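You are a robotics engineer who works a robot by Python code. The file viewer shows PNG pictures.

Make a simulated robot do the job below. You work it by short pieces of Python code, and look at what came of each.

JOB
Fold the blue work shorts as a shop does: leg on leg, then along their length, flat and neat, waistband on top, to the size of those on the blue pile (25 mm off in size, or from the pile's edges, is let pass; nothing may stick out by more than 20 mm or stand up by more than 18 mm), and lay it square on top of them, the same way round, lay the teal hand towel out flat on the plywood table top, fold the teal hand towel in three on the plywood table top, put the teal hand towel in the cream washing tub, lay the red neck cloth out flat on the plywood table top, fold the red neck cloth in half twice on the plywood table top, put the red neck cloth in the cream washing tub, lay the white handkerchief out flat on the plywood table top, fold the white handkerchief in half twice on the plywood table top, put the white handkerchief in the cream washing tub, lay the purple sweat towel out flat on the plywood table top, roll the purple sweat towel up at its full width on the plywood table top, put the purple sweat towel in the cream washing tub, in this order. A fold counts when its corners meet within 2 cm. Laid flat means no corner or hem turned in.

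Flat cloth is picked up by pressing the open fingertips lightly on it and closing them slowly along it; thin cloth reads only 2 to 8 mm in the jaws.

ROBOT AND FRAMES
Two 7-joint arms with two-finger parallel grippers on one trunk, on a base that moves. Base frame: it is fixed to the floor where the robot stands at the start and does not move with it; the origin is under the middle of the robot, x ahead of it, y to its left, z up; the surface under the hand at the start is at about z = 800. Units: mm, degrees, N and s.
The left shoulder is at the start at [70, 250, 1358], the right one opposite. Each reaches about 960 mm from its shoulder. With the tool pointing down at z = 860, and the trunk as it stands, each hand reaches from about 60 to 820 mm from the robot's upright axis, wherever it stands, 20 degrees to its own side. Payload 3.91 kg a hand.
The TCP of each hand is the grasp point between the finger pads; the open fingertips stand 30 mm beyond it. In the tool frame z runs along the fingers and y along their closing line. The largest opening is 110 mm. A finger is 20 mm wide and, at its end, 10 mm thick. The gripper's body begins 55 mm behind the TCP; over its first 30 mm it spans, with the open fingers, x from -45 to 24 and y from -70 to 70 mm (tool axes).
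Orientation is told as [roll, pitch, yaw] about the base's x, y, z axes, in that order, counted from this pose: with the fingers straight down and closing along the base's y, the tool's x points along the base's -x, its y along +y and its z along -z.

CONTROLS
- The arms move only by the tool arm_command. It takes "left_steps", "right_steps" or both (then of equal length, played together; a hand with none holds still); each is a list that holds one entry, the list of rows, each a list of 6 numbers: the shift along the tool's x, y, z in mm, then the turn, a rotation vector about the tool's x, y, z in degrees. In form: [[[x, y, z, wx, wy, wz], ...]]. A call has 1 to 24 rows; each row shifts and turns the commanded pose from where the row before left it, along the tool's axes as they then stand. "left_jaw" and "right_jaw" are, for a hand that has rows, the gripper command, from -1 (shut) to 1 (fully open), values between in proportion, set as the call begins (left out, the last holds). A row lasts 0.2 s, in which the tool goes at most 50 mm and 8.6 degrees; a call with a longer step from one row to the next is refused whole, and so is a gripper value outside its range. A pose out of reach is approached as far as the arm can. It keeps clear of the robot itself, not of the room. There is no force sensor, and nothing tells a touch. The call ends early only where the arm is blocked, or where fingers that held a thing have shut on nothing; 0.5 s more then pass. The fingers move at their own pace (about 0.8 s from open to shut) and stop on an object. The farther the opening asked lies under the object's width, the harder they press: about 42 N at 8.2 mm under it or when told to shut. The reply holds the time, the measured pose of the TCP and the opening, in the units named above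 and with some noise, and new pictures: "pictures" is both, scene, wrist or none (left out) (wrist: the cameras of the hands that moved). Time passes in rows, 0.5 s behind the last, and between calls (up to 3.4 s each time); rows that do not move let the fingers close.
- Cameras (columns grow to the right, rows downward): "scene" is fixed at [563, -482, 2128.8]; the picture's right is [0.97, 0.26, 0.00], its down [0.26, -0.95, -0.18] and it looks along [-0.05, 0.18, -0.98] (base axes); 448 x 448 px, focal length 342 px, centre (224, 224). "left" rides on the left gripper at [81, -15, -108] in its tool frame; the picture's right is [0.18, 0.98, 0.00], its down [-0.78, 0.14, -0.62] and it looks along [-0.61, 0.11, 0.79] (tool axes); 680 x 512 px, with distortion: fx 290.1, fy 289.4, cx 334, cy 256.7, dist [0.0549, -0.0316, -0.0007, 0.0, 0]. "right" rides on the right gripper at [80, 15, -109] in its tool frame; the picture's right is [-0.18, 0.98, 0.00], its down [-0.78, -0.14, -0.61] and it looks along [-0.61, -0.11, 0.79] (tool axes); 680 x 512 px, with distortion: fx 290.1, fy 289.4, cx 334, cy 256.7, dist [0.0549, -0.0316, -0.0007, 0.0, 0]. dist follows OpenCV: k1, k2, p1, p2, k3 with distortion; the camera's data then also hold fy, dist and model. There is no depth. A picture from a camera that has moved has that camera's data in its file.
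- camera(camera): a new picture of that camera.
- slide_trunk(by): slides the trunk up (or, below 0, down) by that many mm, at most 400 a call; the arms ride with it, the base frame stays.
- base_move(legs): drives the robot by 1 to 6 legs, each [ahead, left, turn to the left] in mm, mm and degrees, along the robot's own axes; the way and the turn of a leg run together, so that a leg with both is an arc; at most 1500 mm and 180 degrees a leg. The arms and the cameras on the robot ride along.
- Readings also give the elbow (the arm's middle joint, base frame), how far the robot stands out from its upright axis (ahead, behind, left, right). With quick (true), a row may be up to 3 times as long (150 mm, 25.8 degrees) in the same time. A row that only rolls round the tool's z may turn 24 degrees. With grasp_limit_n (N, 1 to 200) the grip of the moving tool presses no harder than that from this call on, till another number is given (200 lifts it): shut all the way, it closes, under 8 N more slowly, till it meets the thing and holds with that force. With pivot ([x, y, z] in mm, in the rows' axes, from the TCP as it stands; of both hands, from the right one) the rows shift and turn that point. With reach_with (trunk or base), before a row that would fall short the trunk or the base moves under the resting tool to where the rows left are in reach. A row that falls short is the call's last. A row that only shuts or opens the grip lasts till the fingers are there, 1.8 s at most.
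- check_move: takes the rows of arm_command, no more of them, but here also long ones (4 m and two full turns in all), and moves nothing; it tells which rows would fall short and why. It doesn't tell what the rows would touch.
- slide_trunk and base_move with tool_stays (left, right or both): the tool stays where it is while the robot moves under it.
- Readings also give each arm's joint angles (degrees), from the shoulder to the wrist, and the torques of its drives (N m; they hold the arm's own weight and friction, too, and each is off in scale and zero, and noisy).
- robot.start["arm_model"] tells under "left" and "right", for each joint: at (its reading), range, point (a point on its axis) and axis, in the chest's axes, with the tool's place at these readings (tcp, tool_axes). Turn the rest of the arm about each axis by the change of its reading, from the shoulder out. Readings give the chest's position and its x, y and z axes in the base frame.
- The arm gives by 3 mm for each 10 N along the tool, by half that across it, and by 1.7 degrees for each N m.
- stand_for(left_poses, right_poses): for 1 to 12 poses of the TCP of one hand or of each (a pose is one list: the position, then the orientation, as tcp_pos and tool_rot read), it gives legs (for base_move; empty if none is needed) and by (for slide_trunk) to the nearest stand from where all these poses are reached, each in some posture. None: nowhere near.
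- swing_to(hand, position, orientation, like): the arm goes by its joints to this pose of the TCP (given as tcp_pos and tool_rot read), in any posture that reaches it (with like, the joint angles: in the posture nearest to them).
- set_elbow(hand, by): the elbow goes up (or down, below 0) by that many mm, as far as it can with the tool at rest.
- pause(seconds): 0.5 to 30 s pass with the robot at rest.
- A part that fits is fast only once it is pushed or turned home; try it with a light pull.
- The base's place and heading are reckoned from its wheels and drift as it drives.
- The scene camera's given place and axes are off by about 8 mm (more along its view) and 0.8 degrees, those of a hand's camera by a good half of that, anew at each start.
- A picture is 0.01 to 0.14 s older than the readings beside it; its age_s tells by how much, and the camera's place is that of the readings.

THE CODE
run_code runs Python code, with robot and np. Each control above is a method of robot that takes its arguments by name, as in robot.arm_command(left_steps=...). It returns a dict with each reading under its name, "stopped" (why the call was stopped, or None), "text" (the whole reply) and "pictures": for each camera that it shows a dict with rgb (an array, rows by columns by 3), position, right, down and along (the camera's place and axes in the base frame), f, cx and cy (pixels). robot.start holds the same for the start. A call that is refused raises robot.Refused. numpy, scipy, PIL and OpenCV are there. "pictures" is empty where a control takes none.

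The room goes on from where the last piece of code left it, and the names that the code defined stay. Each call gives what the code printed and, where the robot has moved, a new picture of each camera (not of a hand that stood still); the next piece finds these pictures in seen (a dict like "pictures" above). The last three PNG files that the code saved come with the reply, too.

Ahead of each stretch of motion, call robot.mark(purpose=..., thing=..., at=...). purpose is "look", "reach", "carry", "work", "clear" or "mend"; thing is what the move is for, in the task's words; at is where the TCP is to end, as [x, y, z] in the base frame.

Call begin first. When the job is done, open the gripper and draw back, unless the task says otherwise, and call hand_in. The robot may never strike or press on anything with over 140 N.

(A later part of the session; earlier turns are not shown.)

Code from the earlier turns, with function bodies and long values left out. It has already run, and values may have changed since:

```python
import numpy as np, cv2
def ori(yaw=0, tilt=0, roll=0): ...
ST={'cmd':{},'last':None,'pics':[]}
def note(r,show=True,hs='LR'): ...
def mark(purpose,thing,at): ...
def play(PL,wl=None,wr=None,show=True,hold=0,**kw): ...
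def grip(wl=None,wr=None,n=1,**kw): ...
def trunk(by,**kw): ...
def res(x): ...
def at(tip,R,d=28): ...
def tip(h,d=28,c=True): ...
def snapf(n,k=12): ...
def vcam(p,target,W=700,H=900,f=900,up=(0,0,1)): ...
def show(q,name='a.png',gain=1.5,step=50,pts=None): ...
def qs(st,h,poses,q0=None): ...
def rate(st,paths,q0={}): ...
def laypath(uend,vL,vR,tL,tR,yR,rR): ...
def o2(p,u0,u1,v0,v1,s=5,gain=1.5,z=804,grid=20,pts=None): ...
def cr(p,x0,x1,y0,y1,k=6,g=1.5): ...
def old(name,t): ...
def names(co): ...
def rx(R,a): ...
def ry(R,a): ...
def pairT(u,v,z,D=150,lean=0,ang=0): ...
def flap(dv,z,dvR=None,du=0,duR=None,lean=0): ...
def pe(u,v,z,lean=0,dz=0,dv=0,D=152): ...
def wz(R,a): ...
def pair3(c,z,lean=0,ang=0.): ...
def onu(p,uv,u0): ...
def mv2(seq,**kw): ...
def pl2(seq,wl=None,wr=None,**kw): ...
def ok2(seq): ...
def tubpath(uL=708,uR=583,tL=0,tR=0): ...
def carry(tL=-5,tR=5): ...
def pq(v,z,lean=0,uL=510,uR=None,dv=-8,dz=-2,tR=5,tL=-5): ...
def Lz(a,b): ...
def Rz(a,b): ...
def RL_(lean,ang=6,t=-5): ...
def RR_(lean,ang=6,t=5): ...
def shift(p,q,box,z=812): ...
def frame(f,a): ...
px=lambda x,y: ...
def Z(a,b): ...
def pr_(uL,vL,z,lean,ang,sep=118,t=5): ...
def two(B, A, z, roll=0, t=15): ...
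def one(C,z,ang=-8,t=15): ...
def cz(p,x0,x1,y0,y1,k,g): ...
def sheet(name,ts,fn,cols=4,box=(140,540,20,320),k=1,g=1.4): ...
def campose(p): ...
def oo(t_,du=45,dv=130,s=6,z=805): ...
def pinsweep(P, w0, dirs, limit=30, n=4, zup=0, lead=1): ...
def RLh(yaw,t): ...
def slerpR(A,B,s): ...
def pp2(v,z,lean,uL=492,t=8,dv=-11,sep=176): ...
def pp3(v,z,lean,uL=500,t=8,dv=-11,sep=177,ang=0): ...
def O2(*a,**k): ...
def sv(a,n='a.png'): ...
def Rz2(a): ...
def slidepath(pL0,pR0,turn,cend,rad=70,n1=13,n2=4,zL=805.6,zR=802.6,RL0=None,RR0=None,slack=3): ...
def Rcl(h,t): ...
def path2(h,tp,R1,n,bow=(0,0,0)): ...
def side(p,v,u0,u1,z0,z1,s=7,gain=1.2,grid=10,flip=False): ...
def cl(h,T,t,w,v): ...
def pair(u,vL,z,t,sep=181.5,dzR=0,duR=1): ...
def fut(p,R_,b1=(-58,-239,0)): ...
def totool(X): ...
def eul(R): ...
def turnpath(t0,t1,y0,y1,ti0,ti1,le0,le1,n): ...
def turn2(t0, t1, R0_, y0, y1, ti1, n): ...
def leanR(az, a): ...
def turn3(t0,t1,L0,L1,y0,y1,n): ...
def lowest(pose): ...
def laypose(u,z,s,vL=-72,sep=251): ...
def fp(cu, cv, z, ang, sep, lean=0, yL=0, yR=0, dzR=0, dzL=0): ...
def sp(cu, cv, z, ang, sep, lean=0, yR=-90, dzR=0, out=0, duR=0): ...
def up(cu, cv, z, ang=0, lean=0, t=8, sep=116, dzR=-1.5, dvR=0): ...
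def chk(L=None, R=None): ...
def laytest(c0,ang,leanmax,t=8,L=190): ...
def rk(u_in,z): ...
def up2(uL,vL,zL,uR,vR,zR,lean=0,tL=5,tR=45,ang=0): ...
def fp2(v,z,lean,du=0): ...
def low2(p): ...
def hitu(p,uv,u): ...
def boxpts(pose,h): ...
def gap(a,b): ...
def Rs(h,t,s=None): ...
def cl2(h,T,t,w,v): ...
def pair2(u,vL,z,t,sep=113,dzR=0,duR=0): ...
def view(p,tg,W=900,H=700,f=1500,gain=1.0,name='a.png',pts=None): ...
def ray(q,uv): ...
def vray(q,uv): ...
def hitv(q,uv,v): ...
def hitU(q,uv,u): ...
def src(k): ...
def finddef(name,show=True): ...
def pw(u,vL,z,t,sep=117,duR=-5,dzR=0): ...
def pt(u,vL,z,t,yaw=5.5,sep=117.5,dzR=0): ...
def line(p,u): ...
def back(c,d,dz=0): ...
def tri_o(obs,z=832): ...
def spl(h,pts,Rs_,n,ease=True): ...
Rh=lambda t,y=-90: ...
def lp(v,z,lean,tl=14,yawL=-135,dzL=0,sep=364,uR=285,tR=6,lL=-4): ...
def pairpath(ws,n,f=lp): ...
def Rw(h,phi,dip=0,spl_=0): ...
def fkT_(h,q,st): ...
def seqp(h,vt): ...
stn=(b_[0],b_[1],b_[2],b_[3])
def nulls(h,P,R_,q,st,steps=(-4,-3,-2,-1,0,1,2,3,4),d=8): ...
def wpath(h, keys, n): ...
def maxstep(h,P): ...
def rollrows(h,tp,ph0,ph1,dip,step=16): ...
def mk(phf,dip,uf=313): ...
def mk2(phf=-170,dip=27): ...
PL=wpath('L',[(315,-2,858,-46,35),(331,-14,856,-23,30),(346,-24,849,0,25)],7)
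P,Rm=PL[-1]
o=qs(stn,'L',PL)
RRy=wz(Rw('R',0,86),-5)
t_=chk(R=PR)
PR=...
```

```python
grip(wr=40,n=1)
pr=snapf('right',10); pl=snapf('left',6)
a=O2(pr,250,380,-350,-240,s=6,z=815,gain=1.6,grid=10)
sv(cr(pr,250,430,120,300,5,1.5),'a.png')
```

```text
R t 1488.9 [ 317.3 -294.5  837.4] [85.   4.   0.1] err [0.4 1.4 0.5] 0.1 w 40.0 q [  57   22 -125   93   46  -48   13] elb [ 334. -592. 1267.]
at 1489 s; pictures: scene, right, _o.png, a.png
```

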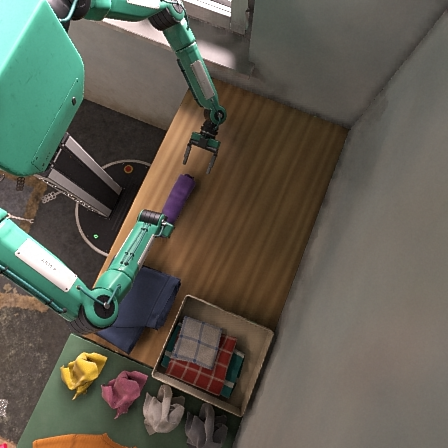

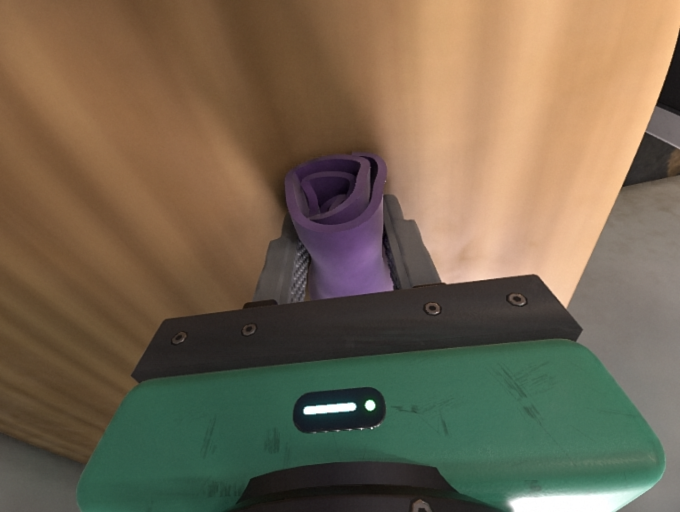

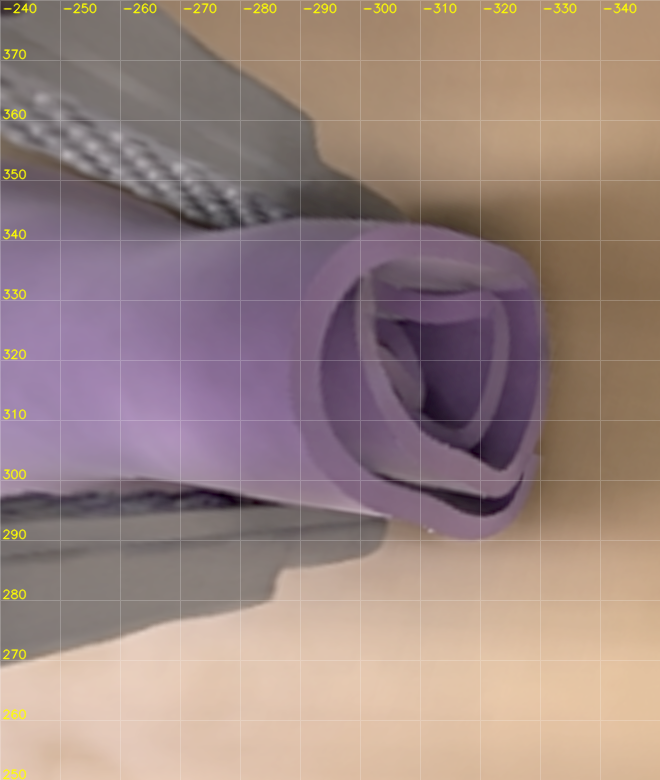

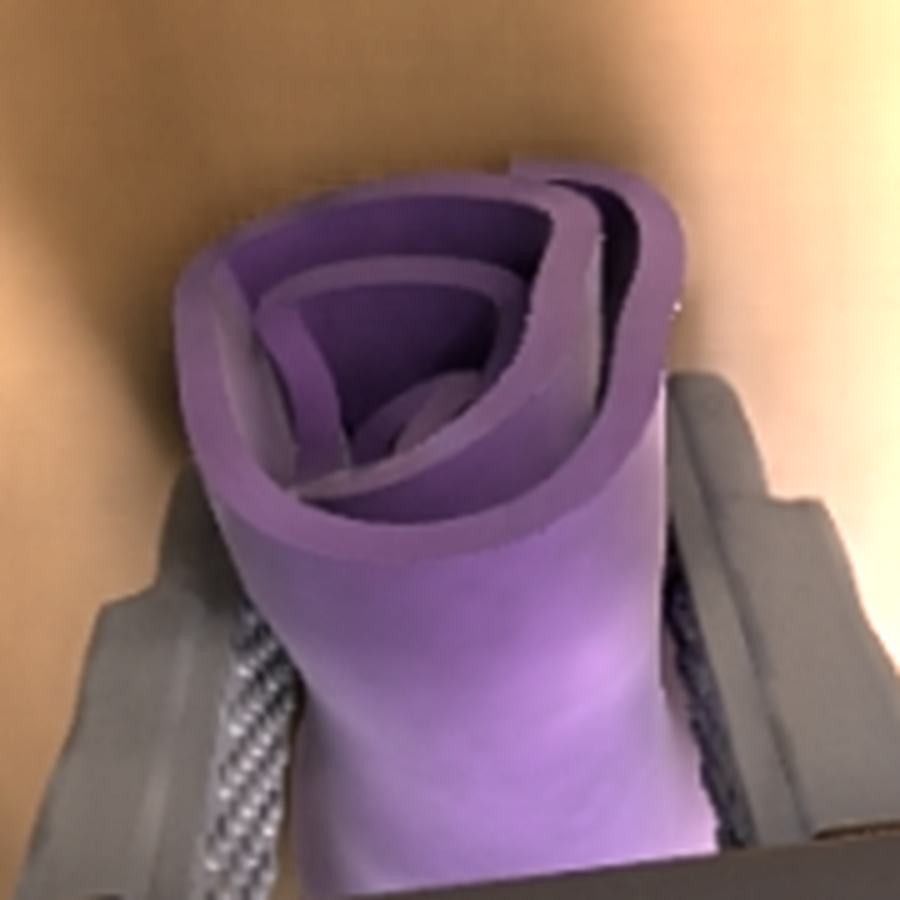

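```python
mark('clear','purple sweat towel',[322,-190,925])
grip(wr=86,n=1)
PR=spl('R',[[317,-294,850],[318,-270,888],[322,-189,898]],[RRy]*3,7)
PL=wpath('L',[(346,-24,849,0,25),(344,-22,880,0,31),(340,-24,908,0,38)],7)
t_=chk(L=PL,R=PR);print(t_)
o=qs(stn,'L',PL);print([int(x[3][3][1]) for x in o])
if 'every row' in t_:
    play({'L':PL,'R':PR})
    pr=snapf('right',10); pl=snapf('left',10); ps=snapf('scene',8)
    a=O2(pr,250,390,-350,-130,s=4,z=822,gain=1.6,grid=10)
    q=vcam(pl,[322,-120,826],880,560,1100,[0,0,1]);show(q,'/tmp/a.png',gain=2.0)
```

```text
R t 1489.6 [ 317.1 -294.2  836.9] [85.   4.   0.2] err [ 0.3  1.7 -0. ] 0.2 w 86.4 q [  57   22 -125   93   46  -48   13] elb [ 334. -592. 1266.]
every row is in reach
[319, 327, 335, 342, 348, 354, 359]
L t 1491.6 [340.1  -1.6 925.2] [-89.8  52.    0.1] err [ 0.1  0.3 -0. ] 0.2 w 89.6 q [ 27  56 -78  95 -60  32  82] elb [ 135.  363. 1268.]
R t 1491.6 [ 321.5 -190.   926.4] [84.9  4.   0.2] err [-0.3  1.   0.5] 0.2 w 86.4 q [  63   12 -119   99   53  -60   18] elb [ 370. -526. 1293.]
at 1492 s; pictures: scene, right, left, _o.png, a.png
```

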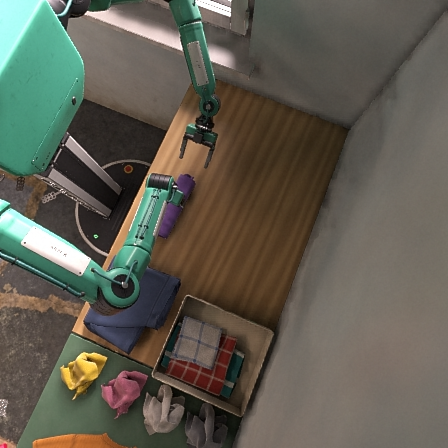

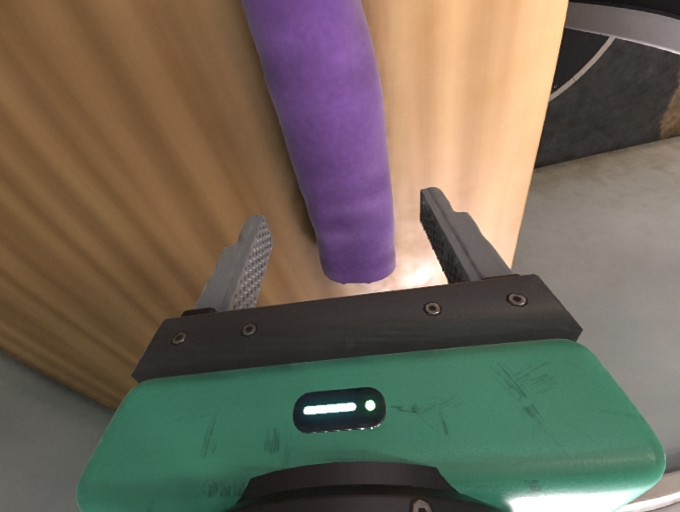

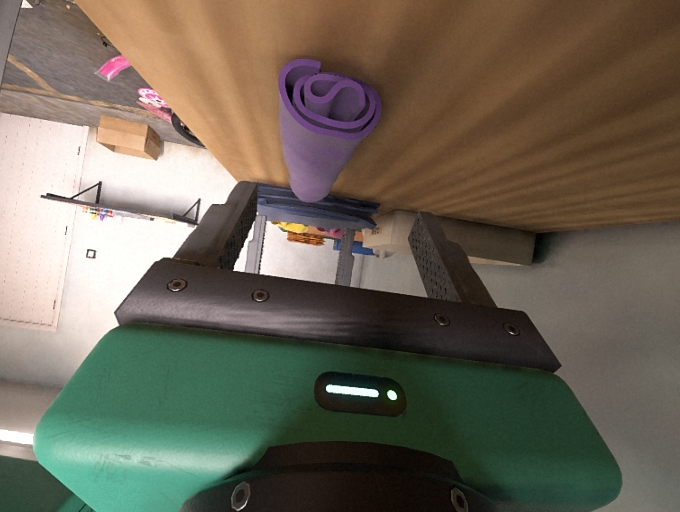

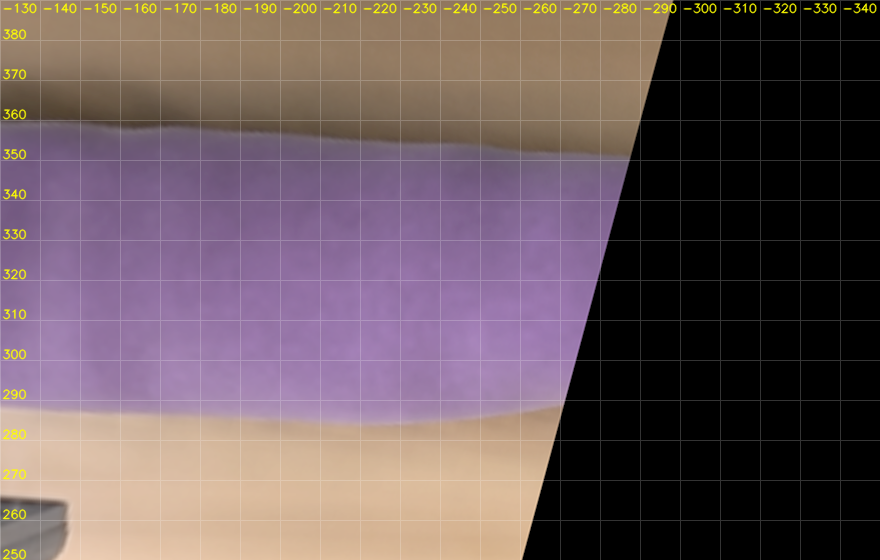

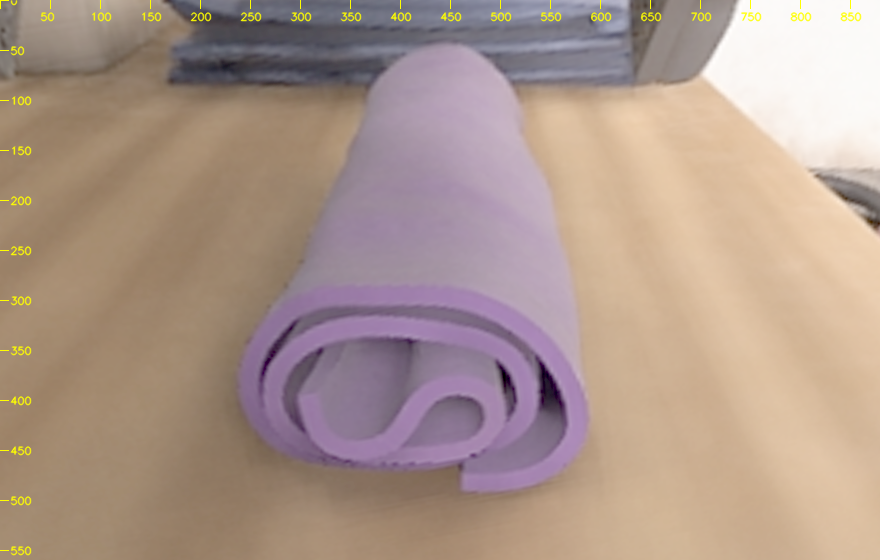

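```python
r=robot.pause(seconds=2.5);note(r,False)
ps=snapf('scene',10)
a=O2(ps,480,880,-820,-420,s=2,z=820,gain=1.5,grid=20)
b=O2(ps,240,640,-400,0,s=2,z=825,gain=1.4,grid=20)
sv(np.hstack([b,a]),'a.png')
Rg=wz(Rw('R',0,90),-2.5); Rt=wz(Rw('R',0,90),-90)
print(np.round(Rt,2),np.round(ori(0,0,0),2))
for ch in (1480,1440,1400,1370):
    rate((stn[0],stn[1],0,ch),{'R':[at([322,-188,960],Rg),at([500,-380,960],wz(Rg,-45)),at([685,-540,940],Rt),at([685,-513,821],Rt)]})
for tp,d in (([300,-10,1040],70),([300,-40,1040],70),([280,-20,1030],80),([340,-24,1020],60)):
    P=wpath('L',[(340,-24,908,0,38),tuple(tp)+(0,d)],6);o=qs(stn,'L',P);print(tp,d,[int(x[3][3][1]) for x in o],o[-1][0].round(),chk(L=P)[:80])
```

```text
[[-1.  0.  0.]
 [ 0.  1.  0.]
 [ 0.  0. -1.]] [[-1.  0.  0.]
 [ 0.  1.  0.]
 [ 0.  0. -1.]]
(np.float64(-45.07522613499061), np.float64(-208.46696138448286), 0, 1480)  | R e26 j2 6..35 j4 4..104 j6 74 j7 -2..18 elb v-673..-480 u318..367 z1252
(np.float64(-45.07522613499061), np.float64(-208.46696138448286), 0, 1440)  | R e3 j2 5..37 j4 2..109 j6 75 j7 -3..20 elb v-682..-474 u324..381 z1234
(np.float64(-45.07522613499061), np.float64(-208.46696138448286), 0, 1400)  | R e0 j2 14..38 j4 29..112 j6 77 j7 12..21 elb v-690..-540 u329..393 z1205
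(np.float64(-45.07522613499061), np.float64(-208.46696138448286), 0, 1370)  | R e0 j2 14..39 j4 38..115 j6 78 j7 16..23 elb v-695..-540 u332..400 z1191
[300, -10, 1040] 70 [374, 383, 388, 391, 389, 383] [  24.   61.  -60.  130. -122.   67.  150.] every row is in reach
[300, -40, 1040] 70 [372, 379, 382, 380, 373, 359] [  21.   55.  -57.  130. -125.   72.  152.] every row is in reach
[280, -20, 1030] 80 [374, 381, 382, 377, 365, 346] [  16.   52.  -54.  132. -134.   85.  154.] every row is in reach
[340, -24, 1020] 60 [370, 376, 381, 383, 384, 383] [  33.   61.  -70.  120. -110.   52.  140.] every row is in reach
at 1494 s; pictures: scene, _o.png, a.png
```

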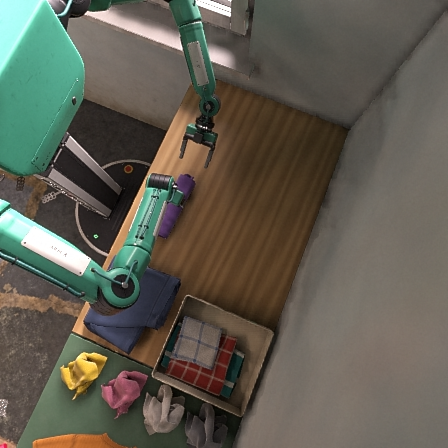

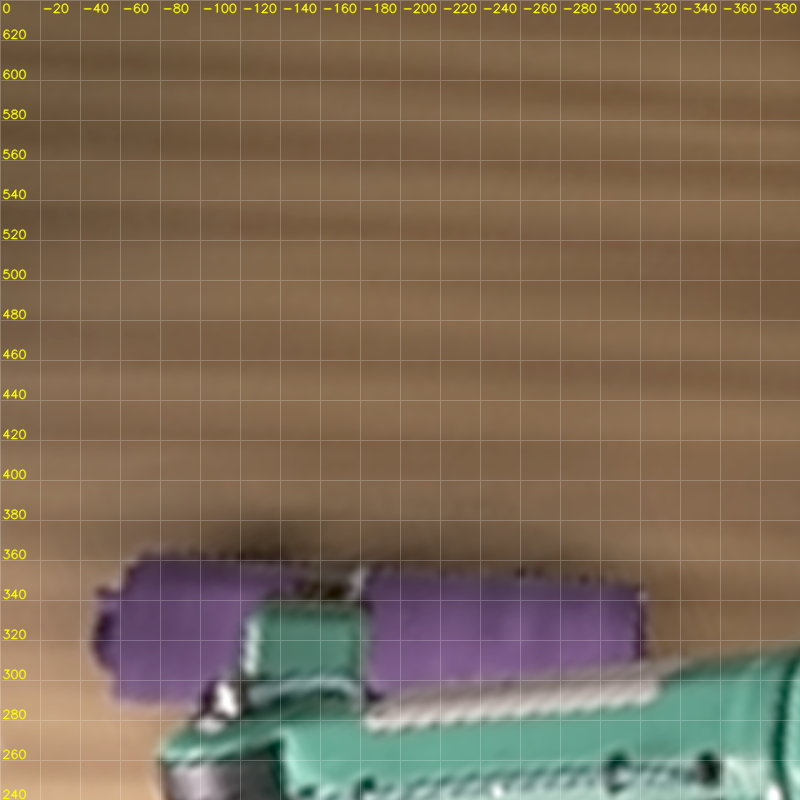

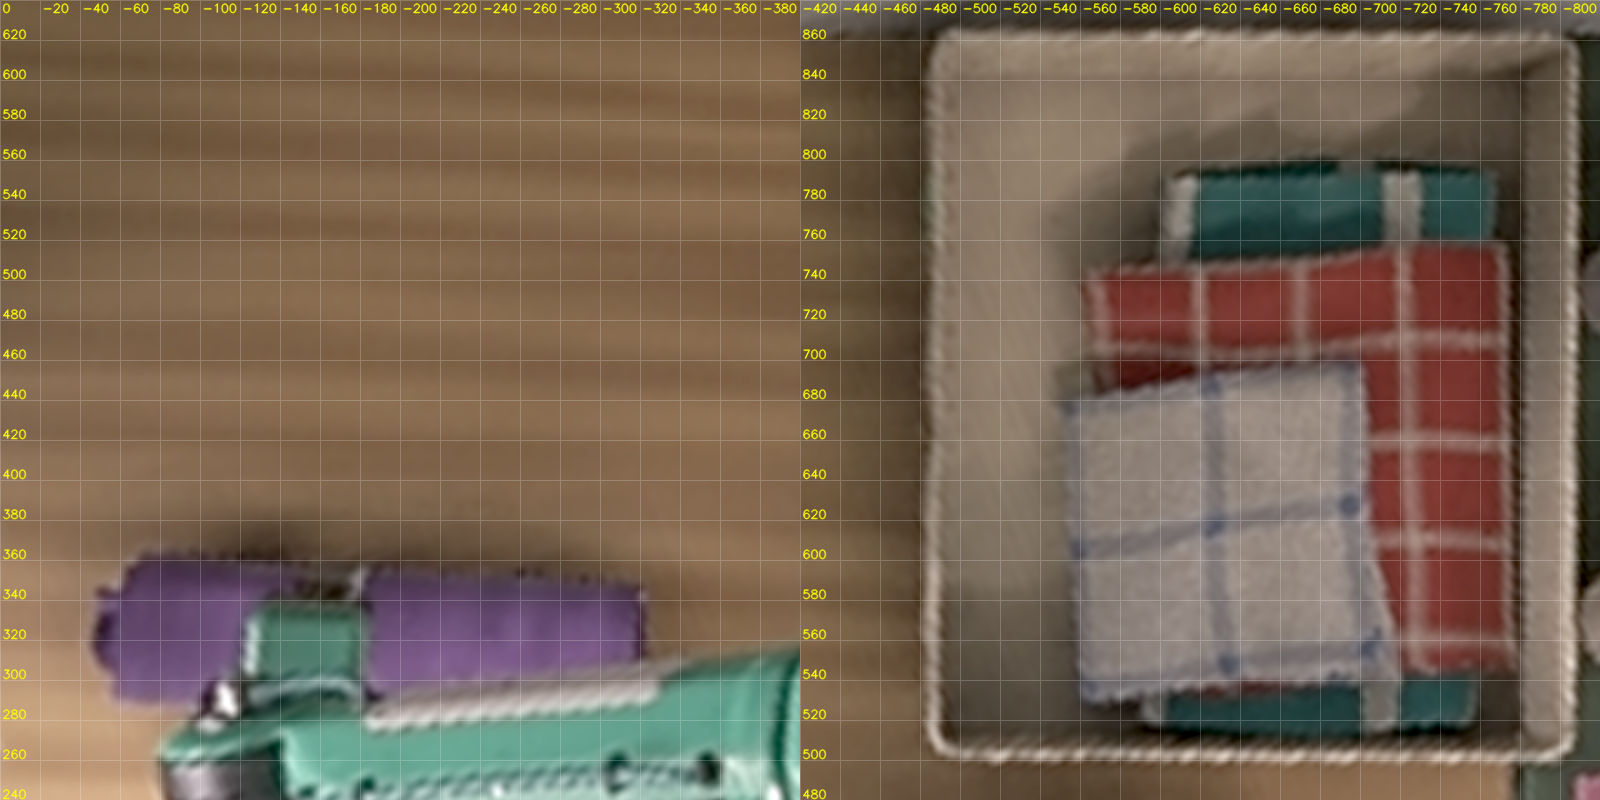

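```python
mark('reach','purple sweat towel',[321.5,-189,841])
PR=path2('R',[321.5,-189,813],Rg,4)
t_=chk(R=PR);print(t_)
if 'every row' in t_:
    play({'R':PR})
    grip(wr=31,n=1)
    pr=snapf('right',6); pl=snapf('left',10); ps=snapf('scene',8)
    q=vcam(pl,[322,-120,836],880,560,1100,[0,0,1]);show(q,'/tmp/a.png',gain=2.0)
```

```text
every row is in reach
R t 1495.4 [ 322.3 -187.7  841.4] [87.4  0.2  0. ] err [0.8 1.3 0.4] 0.2 w 86.4 q [  56    7 -123   84   53  -56   12] elb [ 349. -489. 1250.]
R t 1498.7 [ 321.8 -187.3  841.9] [87.4 -0.1 -0.2] err [0.3 1.7 0.9] 0.2 w 29.8 q [  56    7 -122   84   53  -56   12] elb [ 349. -488. 1249.]
at 1499 s; pictures: scene, right, a.png
```

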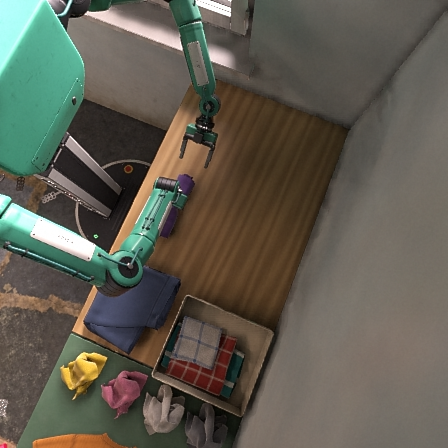

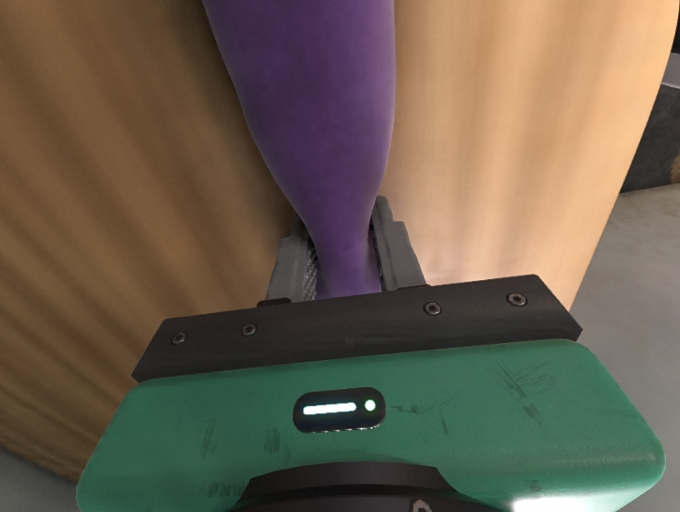

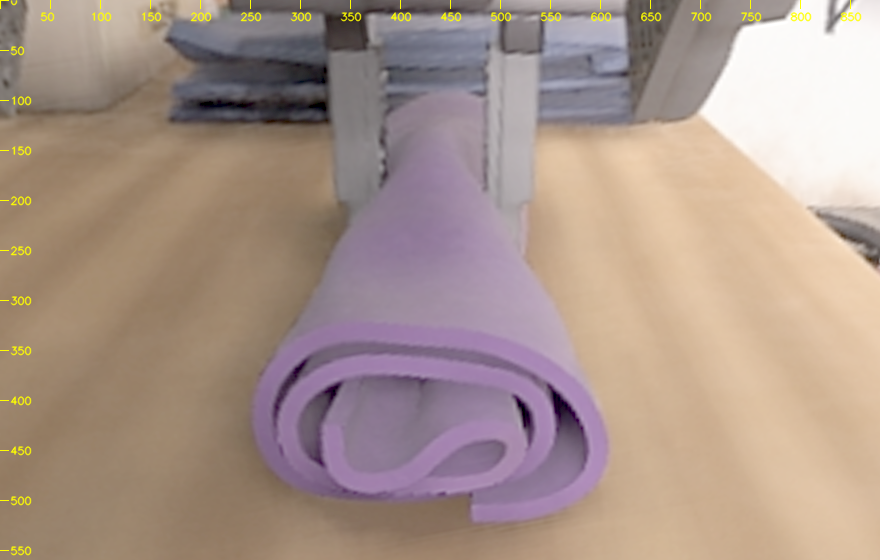

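```python
mark('carry','purple sweat towel',[685,-513,850])
PR=spl('R',[[323,-192,840],[335,-212,880]],[Rg,Rg],6)
t_=chk(R=PR);print(t_)
if 'every row' in t_:
    play({'R':PR})
    pr=snapf('right',6); pl=snapf('left',10); ps=snapf('scene',8)
    q=vcam(pl,[332,-140,880],880,660,1100,[0,0,1]);show(q,'/tmp/a.png',gain=2.0)
```

```text
every row is in reach
R t 1501.0 [ 334.  -211.2  907.2] [87.4 -0.1 -0.2] err [-1.   0.8 -0.8] 0.2 w 29.4 q [  63   12 -121   95   55  -60   13] elb [ 370. -525. 1293.]
at 1501 s; pictures: scene, right, a.png
```

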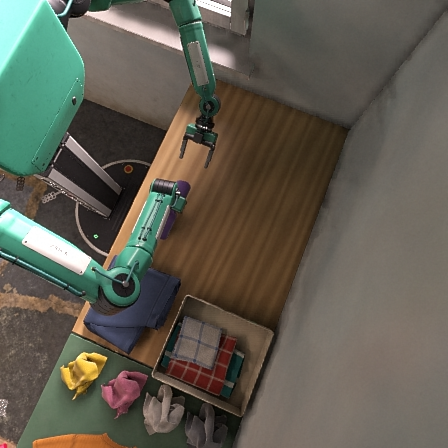

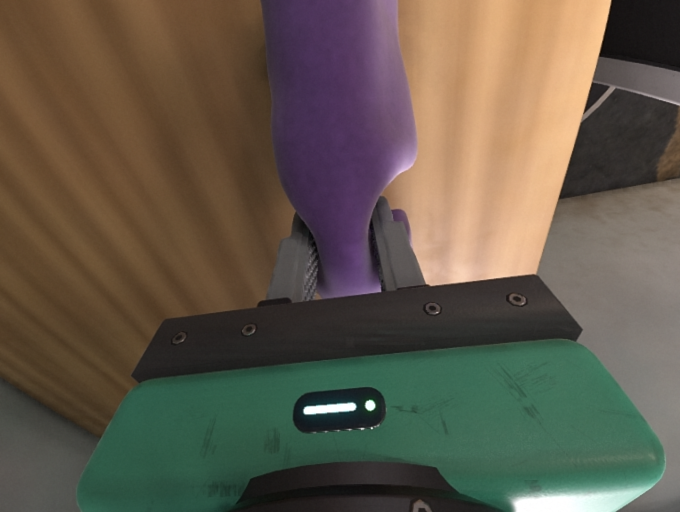

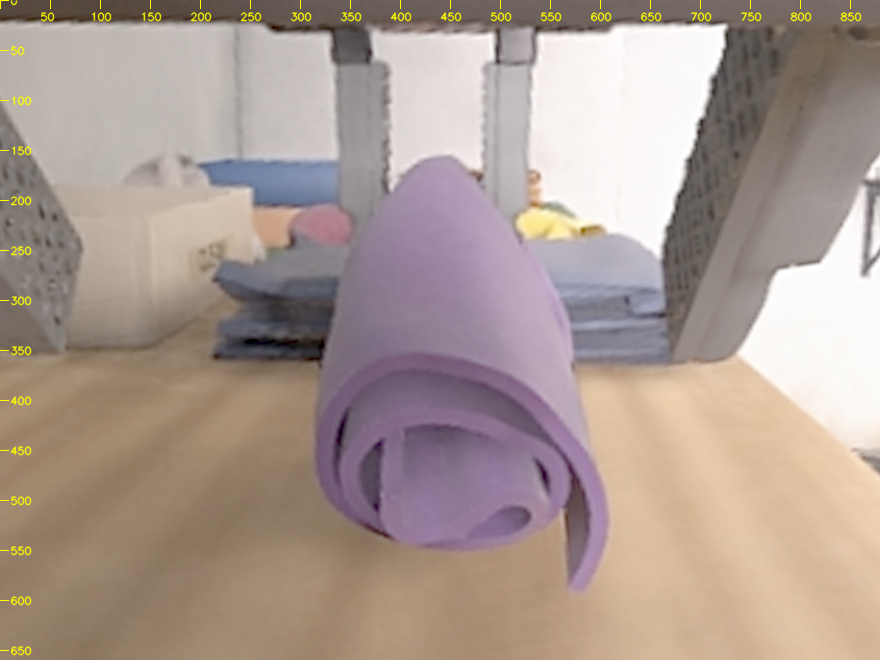

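```python
Rm_=wz(Rw('R',0,90),-62)
PR=spl('R',[[400,-285,965],[545,-400,1018]],[wz(Rw('R',0,90),-28),Rm_],13)
PL=[ST['cmd']['L']]*4+wpath('L',[(340,-24,908,0,38),(350,-72,922,0,42)],9)
t_=chk(L=PL,R=PR);print(t_,maxstep('R',PR),min(gap(a,b) for a,b in zip(PL,PR)))
o=qs(stn,'L',PL);print([int(x[3][3][1]) for x in o])
if 'every row' in t_:
    play({'L':PL,'R':PR})
    trunk(-80)
    print(tip('L'),tip('R'))
    PR=spl('R',[[625,-478,940],[683,-528,936]],[wz(Rw('R',0,90),-80),Rt],7)
    t_=chk(R=PR+[at([683,-513,818],Rt)]);print(t_)
    if 'every row' in t_:
        play({'R':PR})
    pr=snapf('right',10); pl=snapf('left',10); ps=snapf('scene',8)
    a=O2(pr,480,880,-700,-400,s=2,z=812,gain=1.6,grid=20)
    b=O2(pr,480,880,-700,-400,s=2,z=887,gain=1.6,grid=20)
    sv(np.hstack([a,b]),'a.png')
```

```text
every row is in reach [29.9  5.7] 153.966822087488
[360, 360, 359, 359, 358, 356, 355, 353, 351, 350, 348, 346, 344]
L t 1505.1 [349.8 -51.  940.8] [-89.8  48.3  -0.1] err [-0.2  0.2  0.1] 0.4 w 89.6 q [ 36  53 -87 100 -76  27 103] elb [ 175.  349. 1272.]
R t 1505.1 [ 545.3 -398.3 1045.9] [27.9  0.2  0.1] err [ 0.3  1.7 -0.1] 0.2 w 29.4 q [  75   36 -106   90   77  -66   30] elb [ 346. -677. 1391.]
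L t 1506.7 [349.4 -50.8 861.5] [-89.9  48.3  -0.1] err [0. 0. 0.] 0.0 w 89.6 q [ 36  53 -87 100 -75  26 103] elb [ 175.  349. 1194.]
R t 1506.7 [ 544.4 -399.   966.6] [27.8  0.2  0.1] err [0. 0. 0.] 0.0 w 29.4 q [  76   36 -106   90   78  -65   31] elb [ 348. -675. 1315.]
base [ -45.1 -208.5   -0.  1401.1]
[349.4 -71.7 842.9] [ 544.5 -398.9  938.6]
every row is in reach
R t 1508.8 [ 684.  -527.6  963.5] [ 0.4 -0.   0.1] err [ 1.   0.4 -0.5] 0.4 w 29.4 q [  74   31 -100   54   89  -67   24] elb [ 360. -650. 1299.]
at 1510 s; pictures: scene, right, left, _o.png, a.png
```

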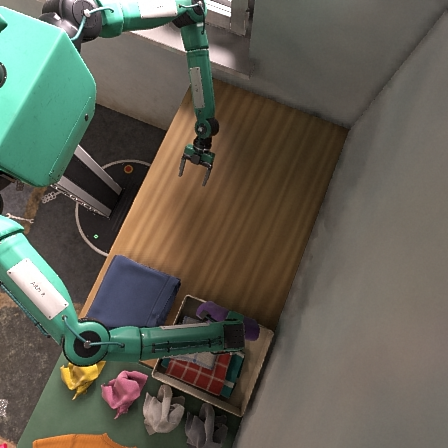

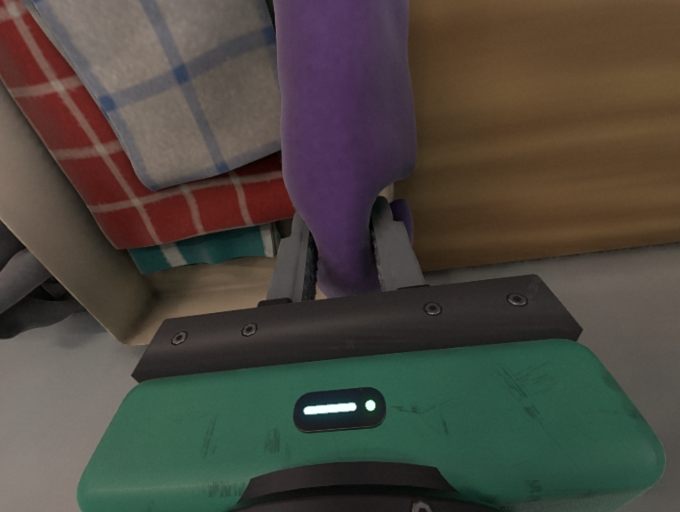

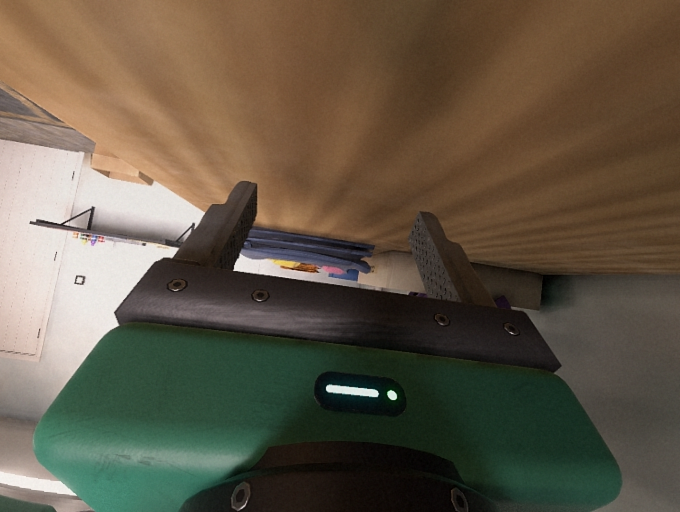

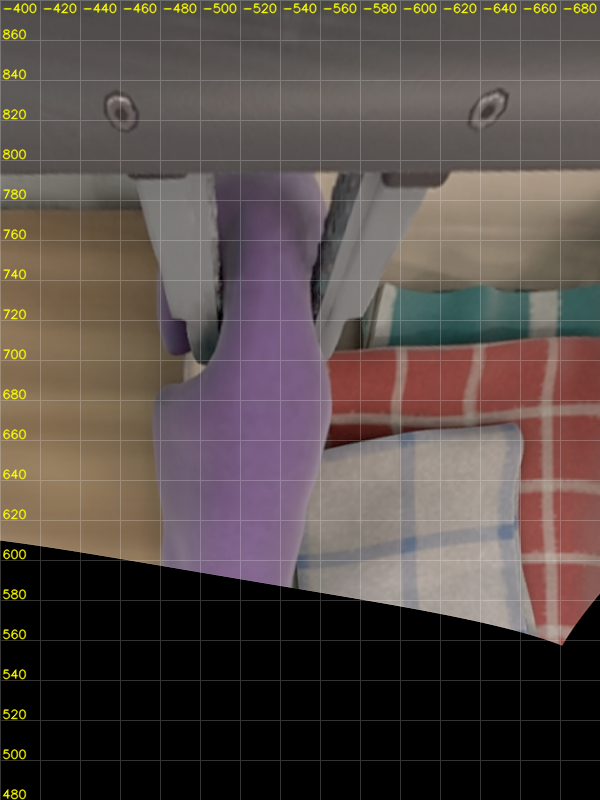

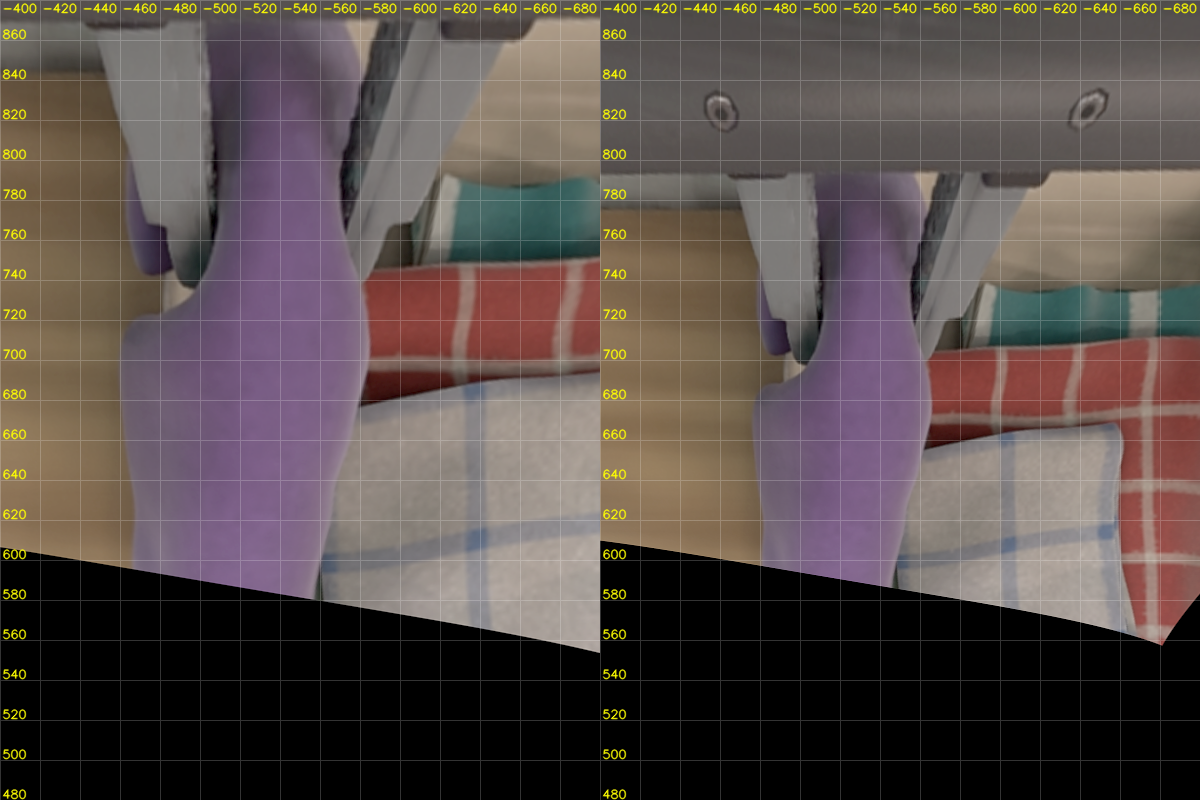

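```python
PR=spl('R',[[690,-538,920],[694,-540,888]],[Rt,Rt],4)
t_=chk(R=PR+[at([694,-527,818],Rt)]);print(t_)
if 'every row' in t_:
    play({'R':PR[:3]})
    pr=snapf('right',10); ps=snapf('scene',10)
    b=O2(pr,560,780,-640,-440,s=4,z=887,gain=1.6,grid=10)
    c=O2(ps,480,880,-640,-440,s=2.2,z=887,gain=1.5,grid=20)
    sv(np.hstack([b,c]),'a.png')
```

```text
every row is in reach
R t 1510.8 [ 694.4 -539.7  926.7] [ 0.5 -0.   0. ] err [ 1.   0.1 -0.7] 0.5 w 29.4 q [ 70  28 -98  44  90 -65  18] elb [ 364. -625. 1274.]
at 1511 s; pictures: scene, right, _o.png, a.png
```

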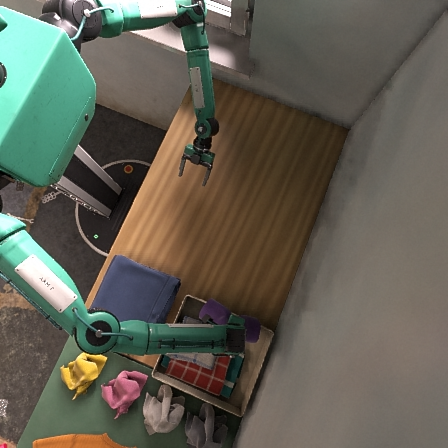

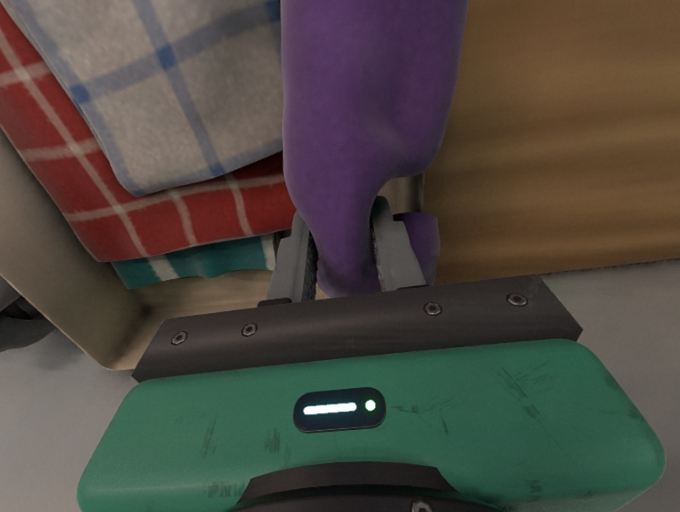

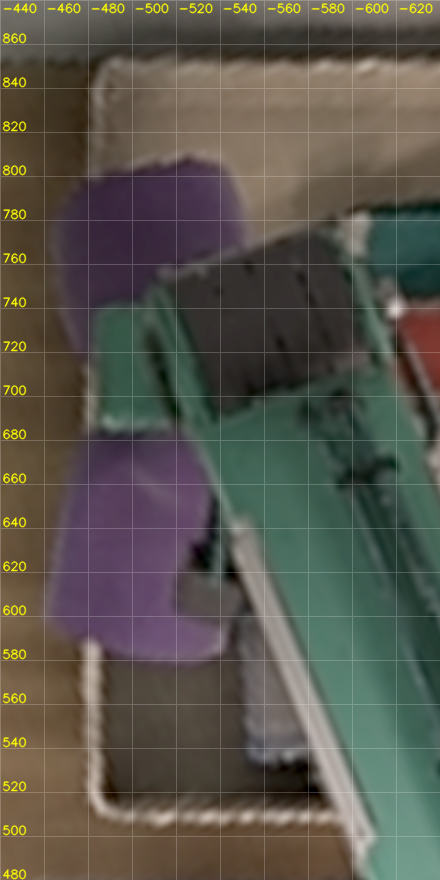

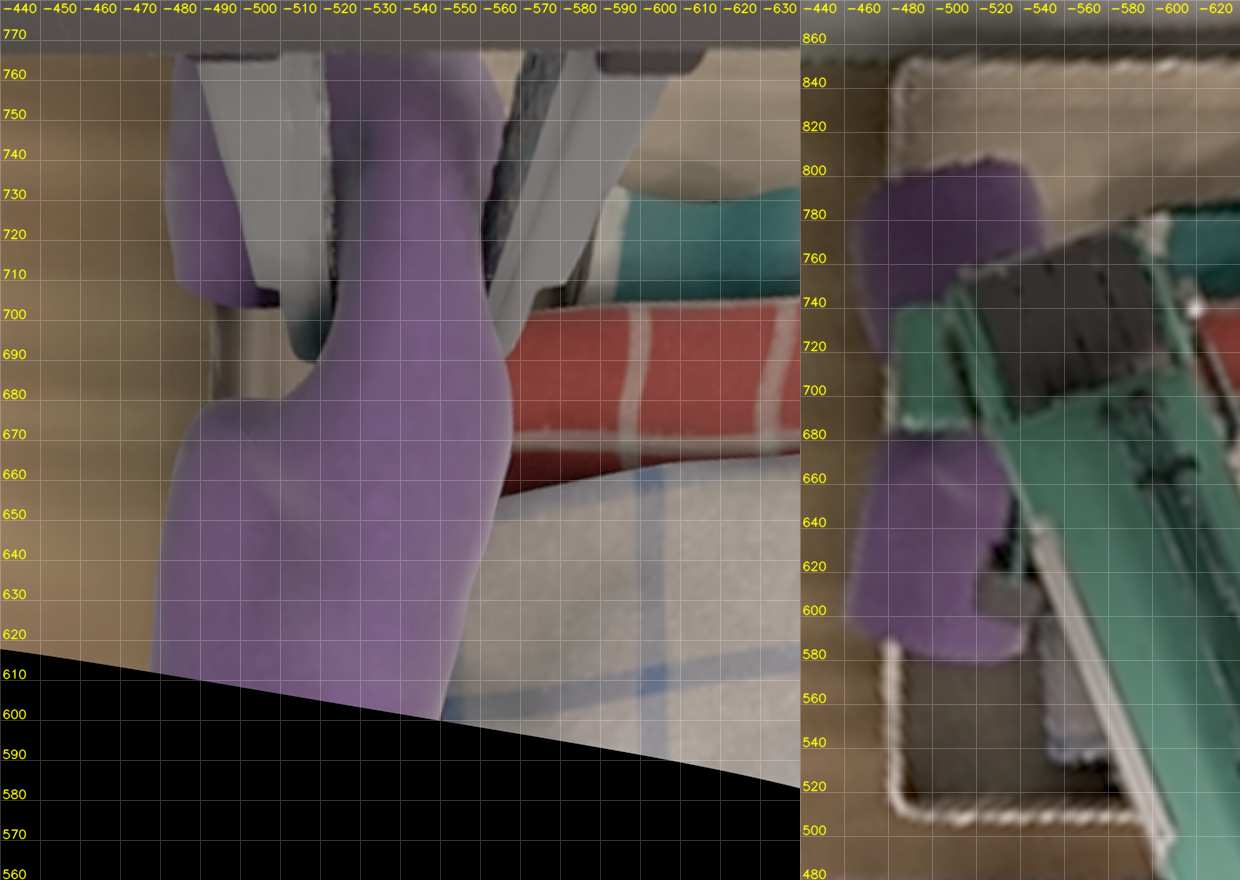

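```python
mark('mend','purple sweat towel',[692,-562,990])
PR=spl('R',[[693,-541,935],[692,-548,958],[692,-564,962]],[Rt]*3,7)
t_=chk(R=PR);print(t_)
if 'every row' in t_:
    play({'R':PR})
    pr=snapf('right',10); ps=snapf('scene',10); pl=snapf('left',10)
    b=O2(pr,560,780,-660,-460,s=4,z=887,gain=1.6,grid=10)
    c=O2(ps,480,880,-640,-440,s=2.2,z=930,gain=1.5,grid=20)
    sv(np.hstack([b,c]),'a.png')
```

```text
every row is in reach
R t 1512.7 [ 693.4 -563.5  989.1] [ 0.4 -0.   0.1] err [ 1.4  0.5 -0.9] 0.4 w 29.4 q [ 76  34 -99  52  90 -69  19] elb [ 355. -662. 1312.]
at 1514 s; pictures: scene, right, _o.png, a.png
```

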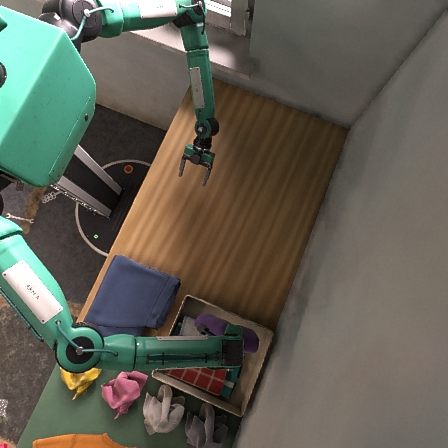

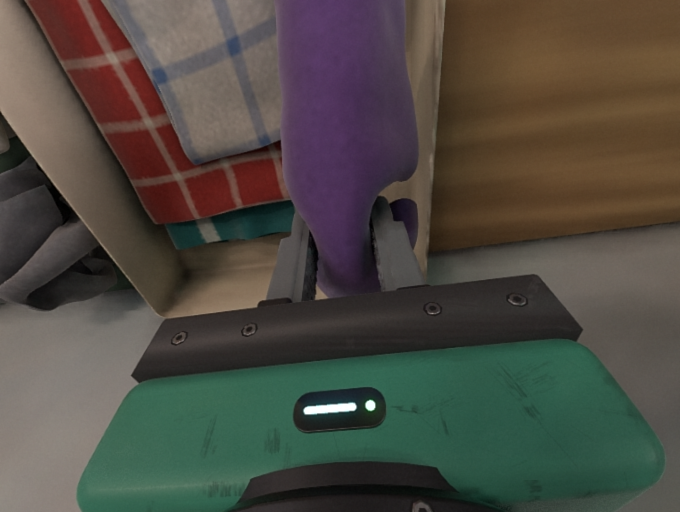

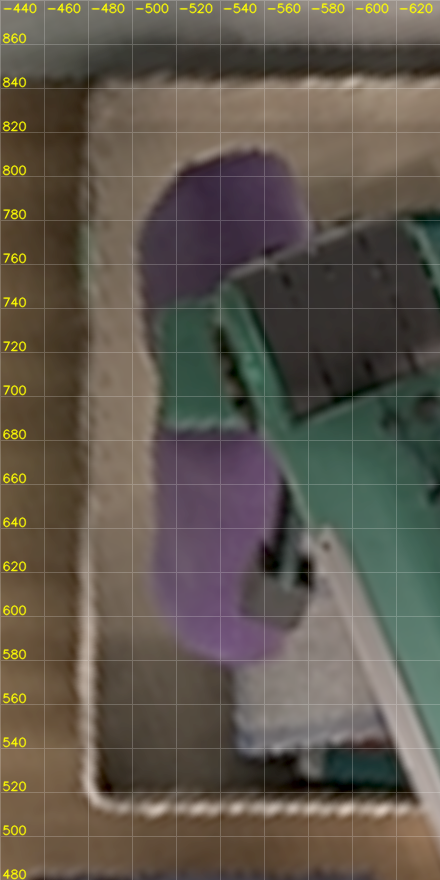

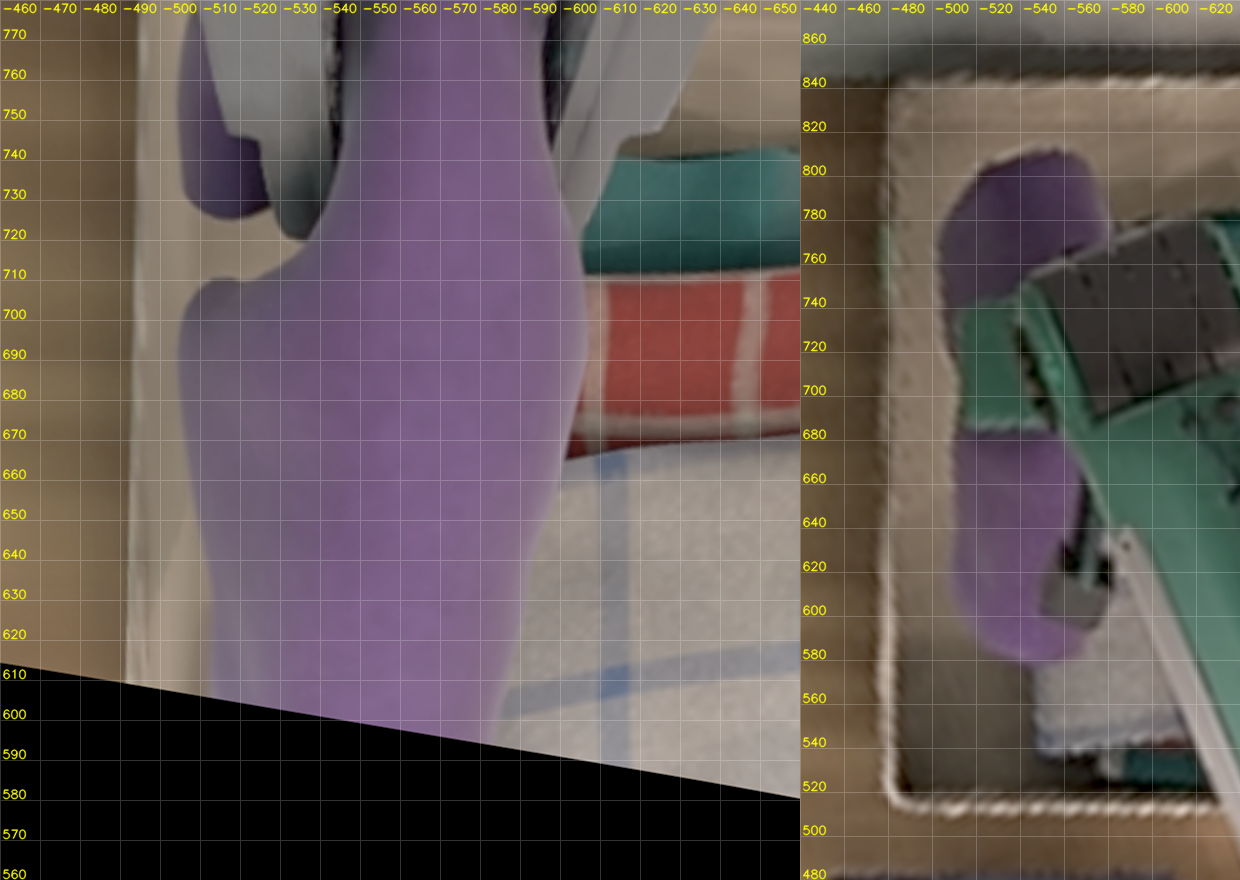

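```python
mark('carry','purple sweat towel',[688,-533,850])
PR=spl('R',[[690,-559,928],[689,-546,897],[688,-536,872]],[Rt]*3,9)
t_=chk(R=PR+[at([688,-533,818],Rt)]);print(t_)
if 'every row' in t_:
    play({'R':PR})
    pr=snapf('right',10); ps=snapf('scene',10)
    b=O2(pr,560,780,-660,-460,s=4,z=830,gain=1.6,grid=10)
    c=O2(ps,480,880,-640,-440,s=2.2,z=850,gain=1.5,grid=20)
    sv(np.hstack([b,c]),'a.png')
```

```text
every row is in reach
R t 1516.1 [ 688.8 -535.6  899.3] [ 0.4 -0.   0. ] err [ 0.8  0.4 -0.7] 0.4 w 29.4 q [ 68  26 -99  41  90 -63  17] elb [ 364. -614. 1260.]
at 1516 s; pictures: scene, right, _o.png, a.png
```

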